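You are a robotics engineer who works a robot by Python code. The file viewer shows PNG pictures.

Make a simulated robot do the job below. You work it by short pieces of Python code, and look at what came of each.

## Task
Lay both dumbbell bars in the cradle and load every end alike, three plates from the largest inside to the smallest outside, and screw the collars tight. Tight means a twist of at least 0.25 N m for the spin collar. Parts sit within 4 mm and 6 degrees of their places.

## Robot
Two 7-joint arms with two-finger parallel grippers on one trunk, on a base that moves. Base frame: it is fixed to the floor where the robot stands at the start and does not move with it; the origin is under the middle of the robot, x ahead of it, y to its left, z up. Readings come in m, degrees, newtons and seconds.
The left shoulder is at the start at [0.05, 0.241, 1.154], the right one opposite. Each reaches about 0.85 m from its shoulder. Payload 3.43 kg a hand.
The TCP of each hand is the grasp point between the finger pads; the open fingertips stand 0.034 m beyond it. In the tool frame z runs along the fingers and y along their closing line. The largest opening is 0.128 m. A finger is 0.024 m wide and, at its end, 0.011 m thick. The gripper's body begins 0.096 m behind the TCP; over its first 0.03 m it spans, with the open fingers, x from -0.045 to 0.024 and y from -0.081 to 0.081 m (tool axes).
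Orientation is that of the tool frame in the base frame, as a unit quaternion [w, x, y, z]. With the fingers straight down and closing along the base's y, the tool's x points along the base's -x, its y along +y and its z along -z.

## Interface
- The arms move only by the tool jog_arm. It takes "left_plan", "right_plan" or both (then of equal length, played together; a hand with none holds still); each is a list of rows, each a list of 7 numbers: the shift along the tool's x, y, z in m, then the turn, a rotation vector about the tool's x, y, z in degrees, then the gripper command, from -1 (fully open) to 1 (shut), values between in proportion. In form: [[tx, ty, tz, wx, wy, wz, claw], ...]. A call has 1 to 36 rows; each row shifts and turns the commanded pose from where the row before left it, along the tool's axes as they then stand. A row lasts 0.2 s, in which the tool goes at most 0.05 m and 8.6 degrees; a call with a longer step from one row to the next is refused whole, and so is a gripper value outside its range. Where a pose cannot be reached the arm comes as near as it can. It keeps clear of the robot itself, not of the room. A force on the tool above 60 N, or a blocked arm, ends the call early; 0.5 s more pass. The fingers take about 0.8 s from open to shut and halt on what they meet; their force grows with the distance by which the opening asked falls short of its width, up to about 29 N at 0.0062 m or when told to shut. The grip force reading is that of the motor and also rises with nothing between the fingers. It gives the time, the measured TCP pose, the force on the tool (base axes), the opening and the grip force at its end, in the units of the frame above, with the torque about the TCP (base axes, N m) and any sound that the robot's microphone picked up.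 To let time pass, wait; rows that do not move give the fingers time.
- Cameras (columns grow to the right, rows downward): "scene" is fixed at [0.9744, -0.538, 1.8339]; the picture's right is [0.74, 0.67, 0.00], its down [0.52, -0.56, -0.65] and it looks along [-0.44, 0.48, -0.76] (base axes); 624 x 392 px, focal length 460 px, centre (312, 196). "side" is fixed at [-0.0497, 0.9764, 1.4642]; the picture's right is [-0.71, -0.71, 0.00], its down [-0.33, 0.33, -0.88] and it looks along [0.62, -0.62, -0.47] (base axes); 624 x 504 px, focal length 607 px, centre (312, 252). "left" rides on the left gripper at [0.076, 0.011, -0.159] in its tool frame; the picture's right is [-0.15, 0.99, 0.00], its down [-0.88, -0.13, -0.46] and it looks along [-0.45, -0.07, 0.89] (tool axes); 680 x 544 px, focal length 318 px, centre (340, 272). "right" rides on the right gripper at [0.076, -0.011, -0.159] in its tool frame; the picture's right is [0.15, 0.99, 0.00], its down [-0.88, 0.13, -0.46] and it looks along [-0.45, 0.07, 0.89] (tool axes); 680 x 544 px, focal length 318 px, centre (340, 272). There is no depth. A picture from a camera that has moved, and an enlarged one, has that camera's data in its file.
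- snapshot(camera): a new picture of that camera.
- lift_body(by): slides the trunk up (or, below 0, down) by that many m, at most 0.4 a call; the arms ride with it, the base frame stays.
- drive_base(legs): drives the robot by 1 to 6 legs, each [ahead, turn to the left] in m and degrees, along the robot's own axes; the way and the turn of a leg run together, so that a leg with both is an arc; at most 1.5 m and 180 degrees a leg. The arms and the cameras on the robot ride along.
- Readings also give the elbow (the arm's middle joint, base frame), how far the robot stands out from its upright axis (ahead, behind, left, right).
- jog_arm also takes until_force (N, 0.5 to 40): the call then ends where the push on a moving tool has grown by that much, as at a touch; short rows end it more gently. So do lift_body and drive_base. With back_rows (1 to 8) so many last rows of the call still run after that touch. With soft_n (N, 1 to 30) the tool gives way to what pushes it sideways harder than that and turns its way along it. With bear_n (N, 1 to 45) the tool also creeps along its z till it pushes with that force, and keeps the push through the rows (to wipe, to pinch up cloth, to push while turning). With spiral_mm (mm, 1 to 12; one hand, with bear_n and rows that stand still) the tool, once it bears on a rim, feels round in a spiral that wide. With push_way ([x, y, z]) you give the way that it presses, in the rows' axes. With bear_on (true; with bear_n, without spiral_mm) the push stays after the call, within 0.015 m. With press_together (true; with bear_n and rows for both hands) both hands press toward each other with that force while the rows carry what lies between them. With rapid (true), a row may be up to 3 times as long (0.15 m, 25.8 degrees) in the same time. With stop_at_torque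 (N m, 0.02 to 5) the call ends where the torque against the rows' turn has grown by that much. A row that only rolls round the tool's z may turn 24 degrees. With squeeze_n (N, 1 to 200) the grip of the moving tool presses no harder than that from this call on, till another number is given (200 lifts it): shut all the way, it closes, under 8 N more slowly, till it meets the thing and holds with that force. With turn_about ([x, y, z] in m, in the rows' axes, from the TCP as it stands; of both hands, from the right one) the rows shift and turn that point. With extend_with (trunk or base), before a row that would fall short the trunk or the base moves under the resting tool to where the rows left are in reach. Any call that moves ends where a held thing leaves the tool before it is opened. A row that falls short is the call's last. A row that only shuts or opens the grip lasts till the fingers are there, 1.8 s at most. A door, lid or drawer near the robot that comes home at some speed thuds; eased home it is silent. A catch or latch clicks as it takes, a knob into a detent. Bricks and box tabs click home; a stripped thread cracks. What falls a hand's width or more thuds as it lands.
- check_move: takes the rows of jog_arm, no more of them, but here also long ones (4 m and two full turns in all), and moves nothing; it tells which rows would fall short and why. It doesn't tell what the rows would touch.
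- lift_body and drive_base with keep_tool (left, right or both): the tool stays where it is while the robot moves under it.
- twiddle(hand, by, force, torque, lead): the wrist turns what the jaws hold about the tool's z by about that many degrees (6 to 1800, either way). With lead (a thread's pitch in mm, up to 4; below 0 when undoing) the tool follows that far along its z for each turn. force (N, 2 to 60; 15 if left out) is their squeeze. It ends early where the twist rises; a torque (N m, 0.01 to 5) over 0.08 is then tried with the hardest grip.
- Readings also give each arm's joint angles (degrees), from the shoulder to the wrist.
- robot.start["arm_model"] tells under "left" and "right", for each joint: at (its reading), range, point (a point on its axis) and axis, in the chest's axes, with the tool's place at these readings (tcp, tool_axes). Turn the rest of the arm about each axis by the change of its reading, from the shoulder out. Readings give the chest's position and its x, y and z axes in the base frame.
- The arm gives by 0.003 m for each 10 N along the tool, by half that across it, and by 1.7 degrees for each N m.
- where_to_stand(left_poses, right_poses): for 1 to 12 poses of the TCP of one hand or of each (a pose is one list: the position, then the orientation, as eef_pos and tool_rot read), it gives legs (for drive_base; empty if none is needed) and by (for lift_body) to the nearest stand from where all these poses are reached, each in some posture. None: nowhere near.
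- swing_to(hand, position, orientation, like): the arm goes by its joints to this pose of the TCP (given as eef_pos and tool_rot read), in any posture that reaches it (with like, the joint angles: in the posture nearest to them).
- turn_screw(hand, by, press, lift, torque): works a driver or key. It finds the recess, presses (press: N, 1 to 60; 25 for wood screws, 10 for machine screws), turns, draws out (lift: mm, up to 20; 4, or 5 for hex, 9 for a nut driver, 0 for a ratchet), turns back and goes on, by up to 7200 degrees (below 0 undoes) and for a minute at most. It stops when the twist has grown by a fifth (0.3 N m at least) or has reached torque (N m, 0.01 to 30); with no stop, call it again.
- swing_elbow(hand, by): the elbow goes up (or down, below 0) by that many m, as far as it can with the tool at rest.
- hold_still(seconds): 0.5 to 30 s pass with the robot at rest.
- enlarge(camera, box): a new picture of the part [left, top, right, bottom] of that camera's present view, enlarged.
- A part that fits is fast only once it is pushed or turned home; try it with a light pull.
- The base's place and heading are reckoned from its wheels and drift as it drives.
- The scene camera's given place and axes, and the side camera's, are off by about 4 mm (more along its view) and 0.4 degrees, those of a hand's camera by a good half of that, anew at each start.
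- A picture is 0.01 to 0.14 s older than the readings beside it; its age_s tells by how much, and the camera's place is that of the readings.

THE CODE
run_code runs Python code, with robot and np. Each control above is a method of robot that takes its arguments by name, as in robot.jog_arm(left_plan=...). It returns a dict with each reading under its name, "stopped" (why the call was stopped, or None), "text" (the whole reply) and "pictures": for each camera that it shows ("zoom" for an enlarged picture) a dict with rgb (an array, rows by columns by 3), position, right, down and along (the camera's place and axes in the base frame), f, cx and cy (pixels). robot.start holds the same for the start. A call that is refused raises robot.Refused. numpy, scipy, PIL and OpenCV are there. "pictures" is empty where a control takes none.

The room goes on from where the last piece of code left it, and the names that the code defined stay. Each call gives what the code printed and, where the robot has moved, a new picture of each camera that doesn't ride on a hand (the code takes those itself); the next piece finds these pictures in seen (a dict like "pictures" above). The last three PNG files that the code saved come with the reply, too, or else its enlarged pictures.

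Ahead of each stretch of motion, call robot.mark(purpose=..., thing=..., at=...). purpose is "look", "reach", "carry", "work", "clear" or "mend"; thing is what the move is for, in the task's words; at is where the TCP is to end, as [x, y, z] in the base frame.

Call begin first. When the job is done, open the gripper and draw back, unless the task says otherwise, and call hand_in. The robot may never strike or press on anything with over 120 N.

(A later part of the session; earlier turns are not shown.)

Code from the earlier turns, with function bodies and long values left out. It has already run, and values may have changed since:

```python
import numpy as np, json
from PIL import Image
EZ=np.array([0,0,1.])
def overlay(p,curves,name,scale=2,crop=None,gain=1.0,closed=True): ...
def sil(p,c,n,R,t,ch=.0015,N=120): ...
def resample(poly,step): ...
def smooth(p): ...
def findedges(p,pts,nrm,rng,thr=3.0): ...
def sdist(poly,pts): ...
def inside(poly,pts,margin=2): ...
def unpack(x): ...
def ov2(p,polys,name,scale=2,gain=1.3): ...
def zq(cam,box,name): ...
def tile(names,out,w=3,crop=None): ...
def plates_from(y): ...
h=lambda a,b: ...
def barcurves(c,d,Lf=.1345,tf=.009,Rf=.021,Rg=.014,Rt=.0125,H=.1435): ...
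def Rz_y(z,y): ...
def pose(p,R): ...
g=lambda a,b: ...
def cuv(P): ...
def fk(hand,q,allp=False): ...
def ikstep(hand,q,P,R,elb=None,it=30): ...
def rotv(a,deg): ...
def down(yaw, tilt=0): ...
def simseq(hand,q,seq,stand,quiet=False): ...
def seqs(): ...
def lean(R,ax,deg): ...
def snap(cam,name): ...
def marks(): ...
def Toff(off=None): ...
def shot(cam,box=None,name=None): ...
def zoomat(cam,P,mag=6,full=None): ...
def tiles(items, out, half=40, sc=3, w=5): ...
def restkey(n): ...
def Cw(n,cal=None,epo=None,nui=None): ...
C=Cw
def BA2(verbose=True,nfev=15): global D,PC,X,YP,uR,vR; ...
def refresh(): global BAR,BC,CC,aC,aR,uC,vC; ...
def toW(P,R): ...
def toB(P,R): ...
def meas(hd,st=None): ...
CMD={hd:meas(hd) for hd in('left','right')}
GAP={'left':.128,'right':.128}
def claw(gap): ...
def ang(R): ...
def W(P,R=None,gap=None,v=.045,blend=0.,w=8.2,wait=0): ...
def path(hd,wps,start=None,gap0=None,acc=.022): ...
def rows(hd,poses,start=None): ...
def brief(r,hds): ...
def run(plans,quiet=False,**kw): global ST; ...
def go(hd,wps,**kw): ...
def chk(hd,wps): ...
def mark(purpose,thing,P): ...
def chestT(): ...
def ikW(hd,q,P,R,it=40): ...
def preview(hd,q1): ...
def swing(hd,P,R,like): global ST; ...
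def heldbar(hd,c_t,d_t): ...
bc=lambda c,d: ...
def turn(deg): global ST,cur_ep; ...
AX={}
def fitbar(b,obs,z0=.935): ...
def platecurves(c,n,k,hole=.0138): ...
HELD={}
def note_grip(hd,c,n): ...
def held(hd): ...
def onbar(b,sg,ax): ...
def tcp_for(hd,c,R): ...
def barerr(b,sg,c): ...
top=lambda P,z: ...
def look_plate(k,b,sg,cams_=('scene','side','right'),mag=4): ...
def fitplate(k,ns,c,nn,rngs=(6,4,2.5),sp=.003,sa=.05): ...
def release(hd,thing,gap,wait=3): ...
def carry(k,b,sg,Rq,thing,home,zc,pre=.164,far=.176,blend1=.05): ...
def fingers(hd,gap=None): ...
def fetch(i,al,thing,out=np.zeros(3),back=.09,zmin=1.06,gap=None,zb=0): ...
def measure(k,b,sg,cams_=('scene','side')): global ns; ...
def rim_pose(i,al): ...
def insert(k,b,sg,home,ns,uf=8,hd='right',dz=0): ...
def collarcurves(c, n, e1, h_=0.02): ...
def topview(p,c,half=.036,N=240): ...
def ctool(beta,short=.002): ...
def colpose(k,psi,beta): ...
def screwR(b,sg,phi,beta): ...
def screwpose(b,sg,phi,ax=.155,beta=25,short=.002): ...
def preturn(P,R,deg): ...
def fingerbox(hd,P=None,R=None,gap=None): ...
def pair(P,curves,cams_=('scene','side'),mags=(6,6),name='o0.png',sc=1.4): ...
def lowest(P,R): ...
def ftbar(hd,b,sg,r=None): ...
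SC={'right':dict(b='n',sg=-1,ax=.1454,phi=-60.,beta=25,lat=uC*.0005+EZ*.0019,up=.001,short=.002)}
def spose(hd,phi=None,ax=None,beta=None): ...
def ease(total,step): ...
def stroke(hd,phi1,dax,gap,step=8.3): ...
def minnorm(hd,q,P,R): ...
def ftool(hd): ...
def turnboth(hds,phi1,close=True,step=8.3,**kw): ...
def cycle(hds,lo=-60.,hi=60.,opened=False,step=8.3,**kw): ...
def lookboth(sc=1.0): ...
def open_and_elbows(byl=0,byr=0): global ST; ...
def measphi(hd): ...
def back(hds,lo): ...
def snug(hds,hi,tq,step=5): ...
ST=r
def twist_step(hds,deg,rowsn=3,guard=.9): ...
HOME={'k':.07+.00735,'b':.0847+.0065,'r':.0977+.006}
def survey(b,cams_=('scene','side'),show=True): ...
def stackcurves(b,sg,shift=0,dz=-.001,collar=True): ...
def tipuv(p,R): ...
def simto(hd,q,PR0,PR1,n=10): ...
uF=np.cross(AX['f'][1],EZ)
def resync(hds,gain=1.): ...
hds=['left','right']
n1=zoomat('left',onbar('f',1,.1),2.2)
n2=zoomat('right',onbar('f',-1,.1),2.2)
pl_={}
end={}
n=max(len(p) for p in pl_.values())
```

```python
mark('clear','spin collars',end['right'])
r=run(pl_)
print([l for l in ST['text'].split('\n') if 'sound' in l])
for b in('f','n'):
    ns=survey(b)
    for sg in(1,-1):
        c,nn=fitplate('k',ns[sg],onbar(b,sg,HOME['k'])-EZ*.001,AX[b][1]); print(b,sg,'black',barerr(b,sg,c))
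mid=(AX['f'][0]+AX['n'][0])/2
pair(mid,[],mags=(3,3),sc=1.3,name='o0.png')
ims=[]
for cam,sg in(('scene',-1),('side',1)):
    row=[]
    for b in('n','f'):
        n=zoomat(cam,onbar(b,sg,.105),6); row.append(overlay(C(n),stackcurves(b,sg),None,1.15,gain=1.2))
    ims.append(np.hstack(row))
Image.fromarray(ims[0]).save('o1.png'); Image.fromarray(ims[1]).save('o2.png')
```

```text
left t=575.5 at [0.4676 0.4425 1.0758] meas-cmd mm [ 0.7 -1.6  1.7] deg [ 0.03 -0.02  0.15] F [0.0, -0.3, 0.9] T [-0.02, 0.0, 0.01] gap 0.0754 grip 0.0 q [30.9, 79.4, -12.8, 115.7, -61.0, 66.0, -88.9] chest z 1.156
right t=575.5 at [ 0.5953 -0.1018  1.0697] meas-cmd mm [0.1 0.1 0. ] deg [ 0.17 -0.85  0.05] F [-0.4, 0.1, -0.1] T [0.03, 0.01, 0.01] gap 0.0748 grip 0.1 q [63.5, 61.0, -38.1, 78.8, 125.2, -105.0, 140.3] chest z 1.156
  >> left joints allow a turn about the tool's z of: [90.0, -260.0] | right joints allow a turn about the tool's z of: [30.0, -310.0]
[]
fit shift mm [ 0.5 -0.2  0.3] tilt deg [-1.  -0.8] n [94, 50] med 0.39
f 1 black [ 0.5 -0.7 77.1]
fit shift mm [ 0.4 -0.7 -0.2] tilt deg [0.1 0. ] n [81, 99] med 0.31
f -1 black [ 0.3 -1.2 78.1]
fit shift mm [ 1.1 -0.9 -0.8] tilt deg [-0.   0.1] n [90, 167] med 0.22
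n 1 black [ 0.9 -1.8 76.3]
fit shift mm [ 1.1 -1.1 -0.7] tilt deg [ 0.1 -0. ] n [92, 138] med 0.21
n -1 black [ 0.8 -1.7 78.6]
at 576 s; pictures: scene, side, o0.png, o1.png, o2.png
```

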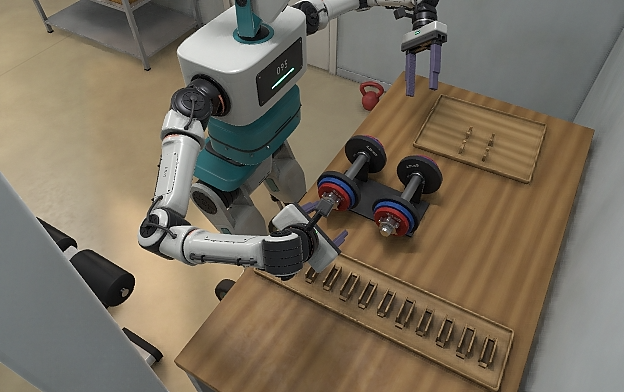

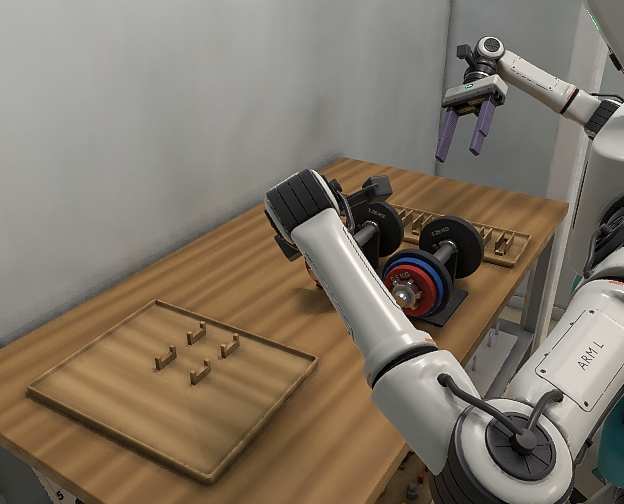

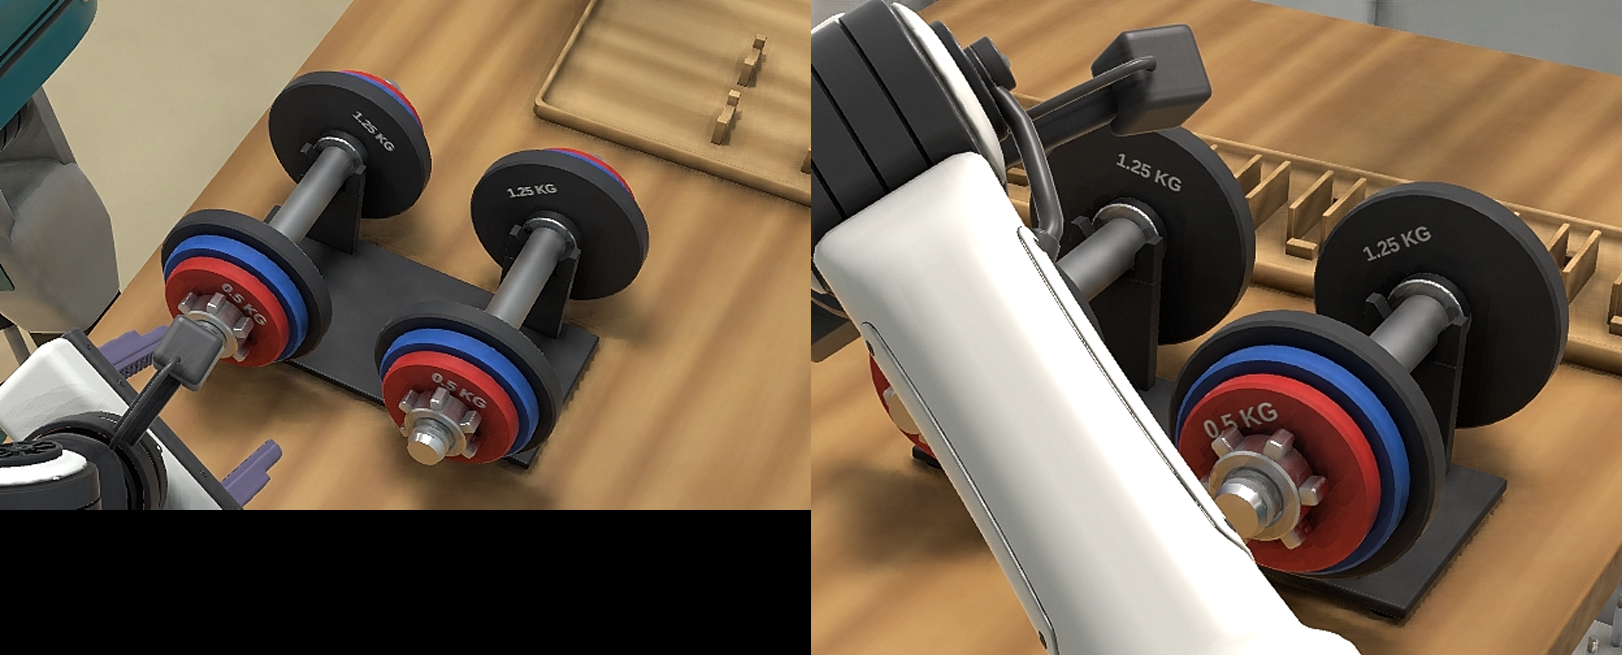

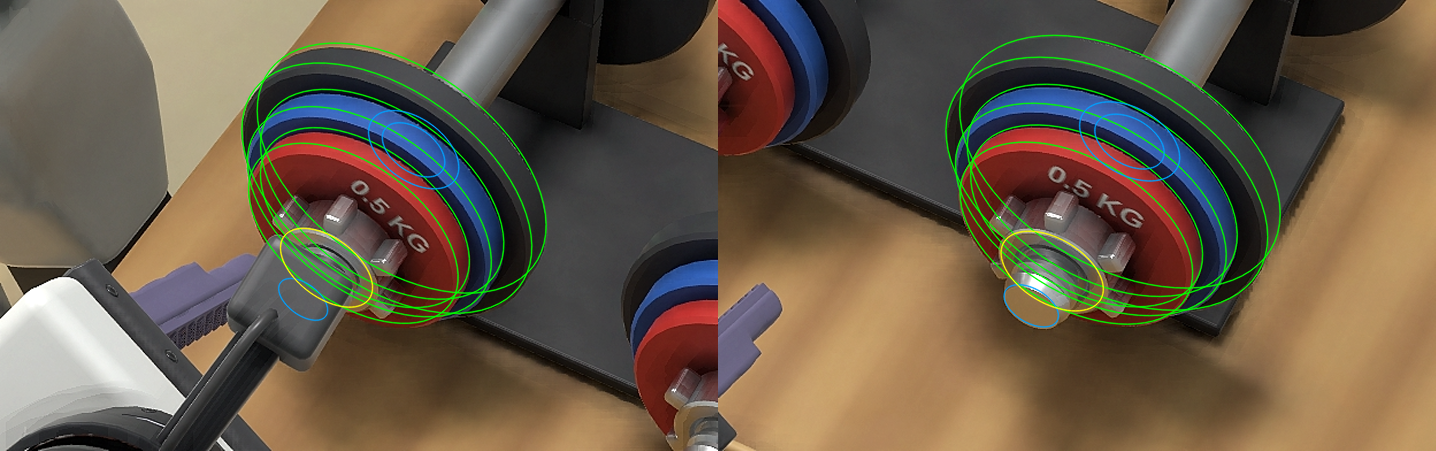

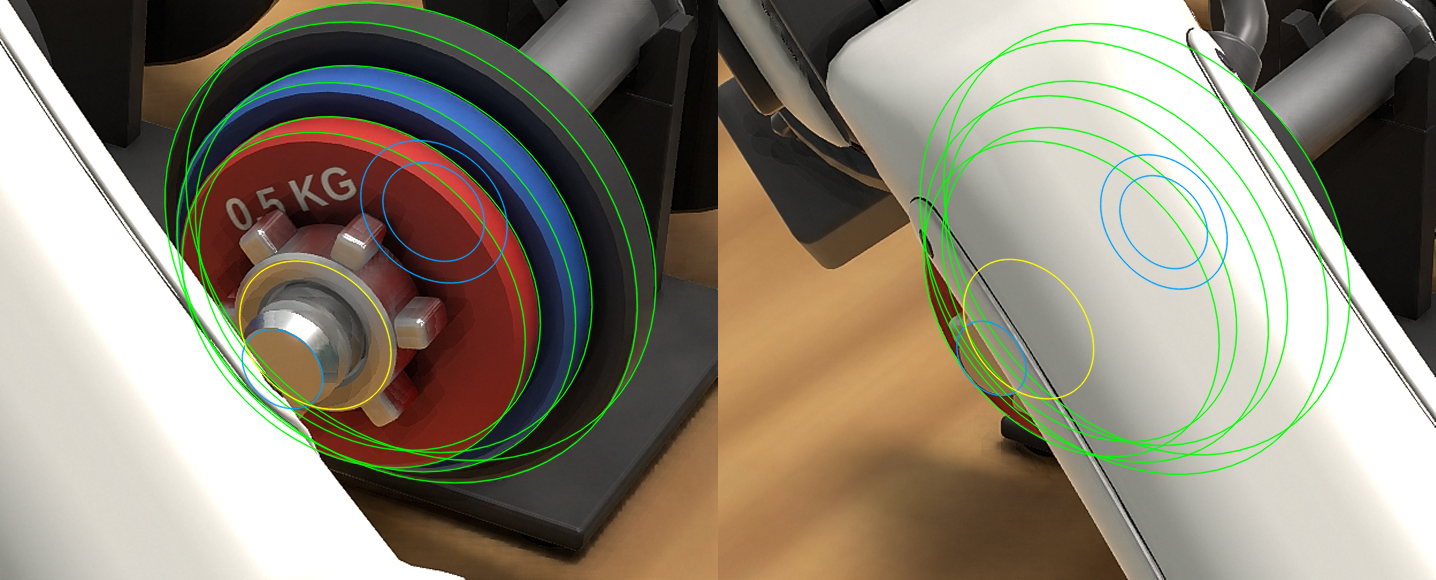

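```python
a=robot.snapshot(camera='left')['pictures']['left']['rgb']; b=robot.snapshot(camera='right')['pictures']['right']['rgb']
Image.fromarray(np.hstack([a,b]).astype(np.uint8)).save('o0.png')
try:
    pair(onbar('f',1,.11),stackcurves('f',1),cams_=('left',),mags=(4,),sc=1.2,name='o1.png')
except Exception as e: print(e)
```

```text
at 576 s; pictures: o0.png, o1.png
```

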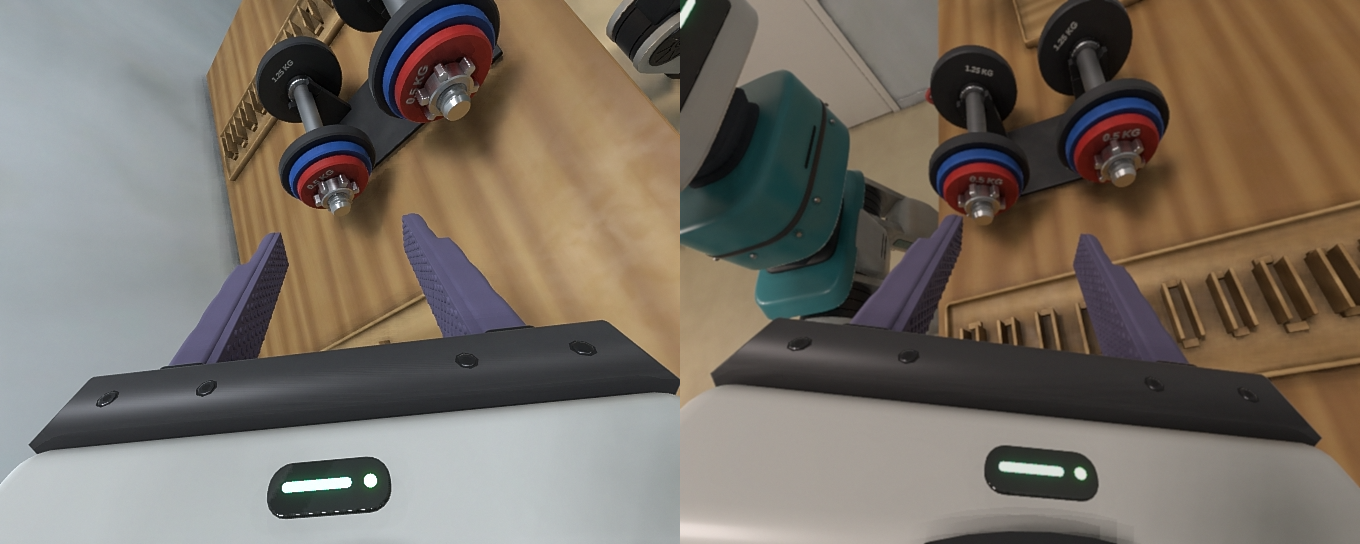

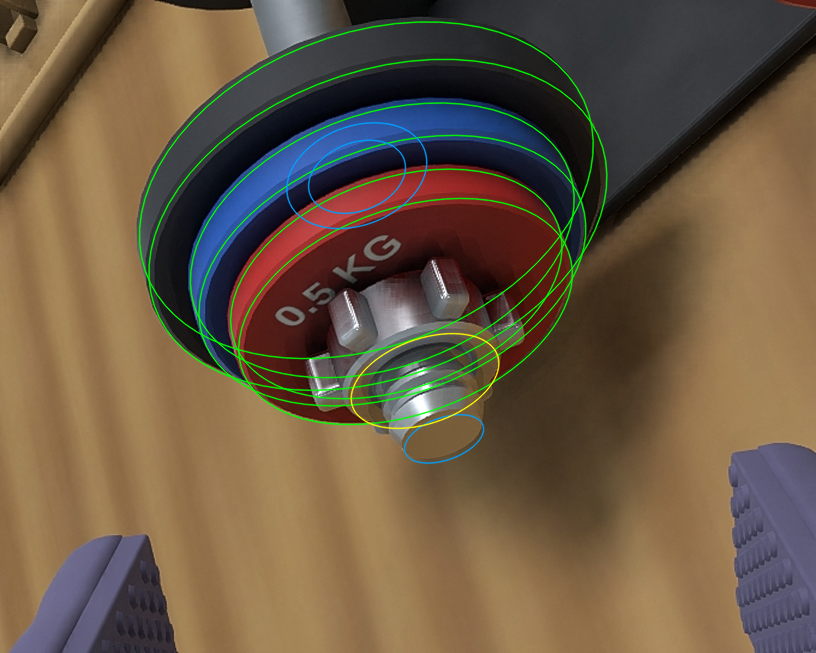

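Request:
hand_in()

```text
Handed in.
```

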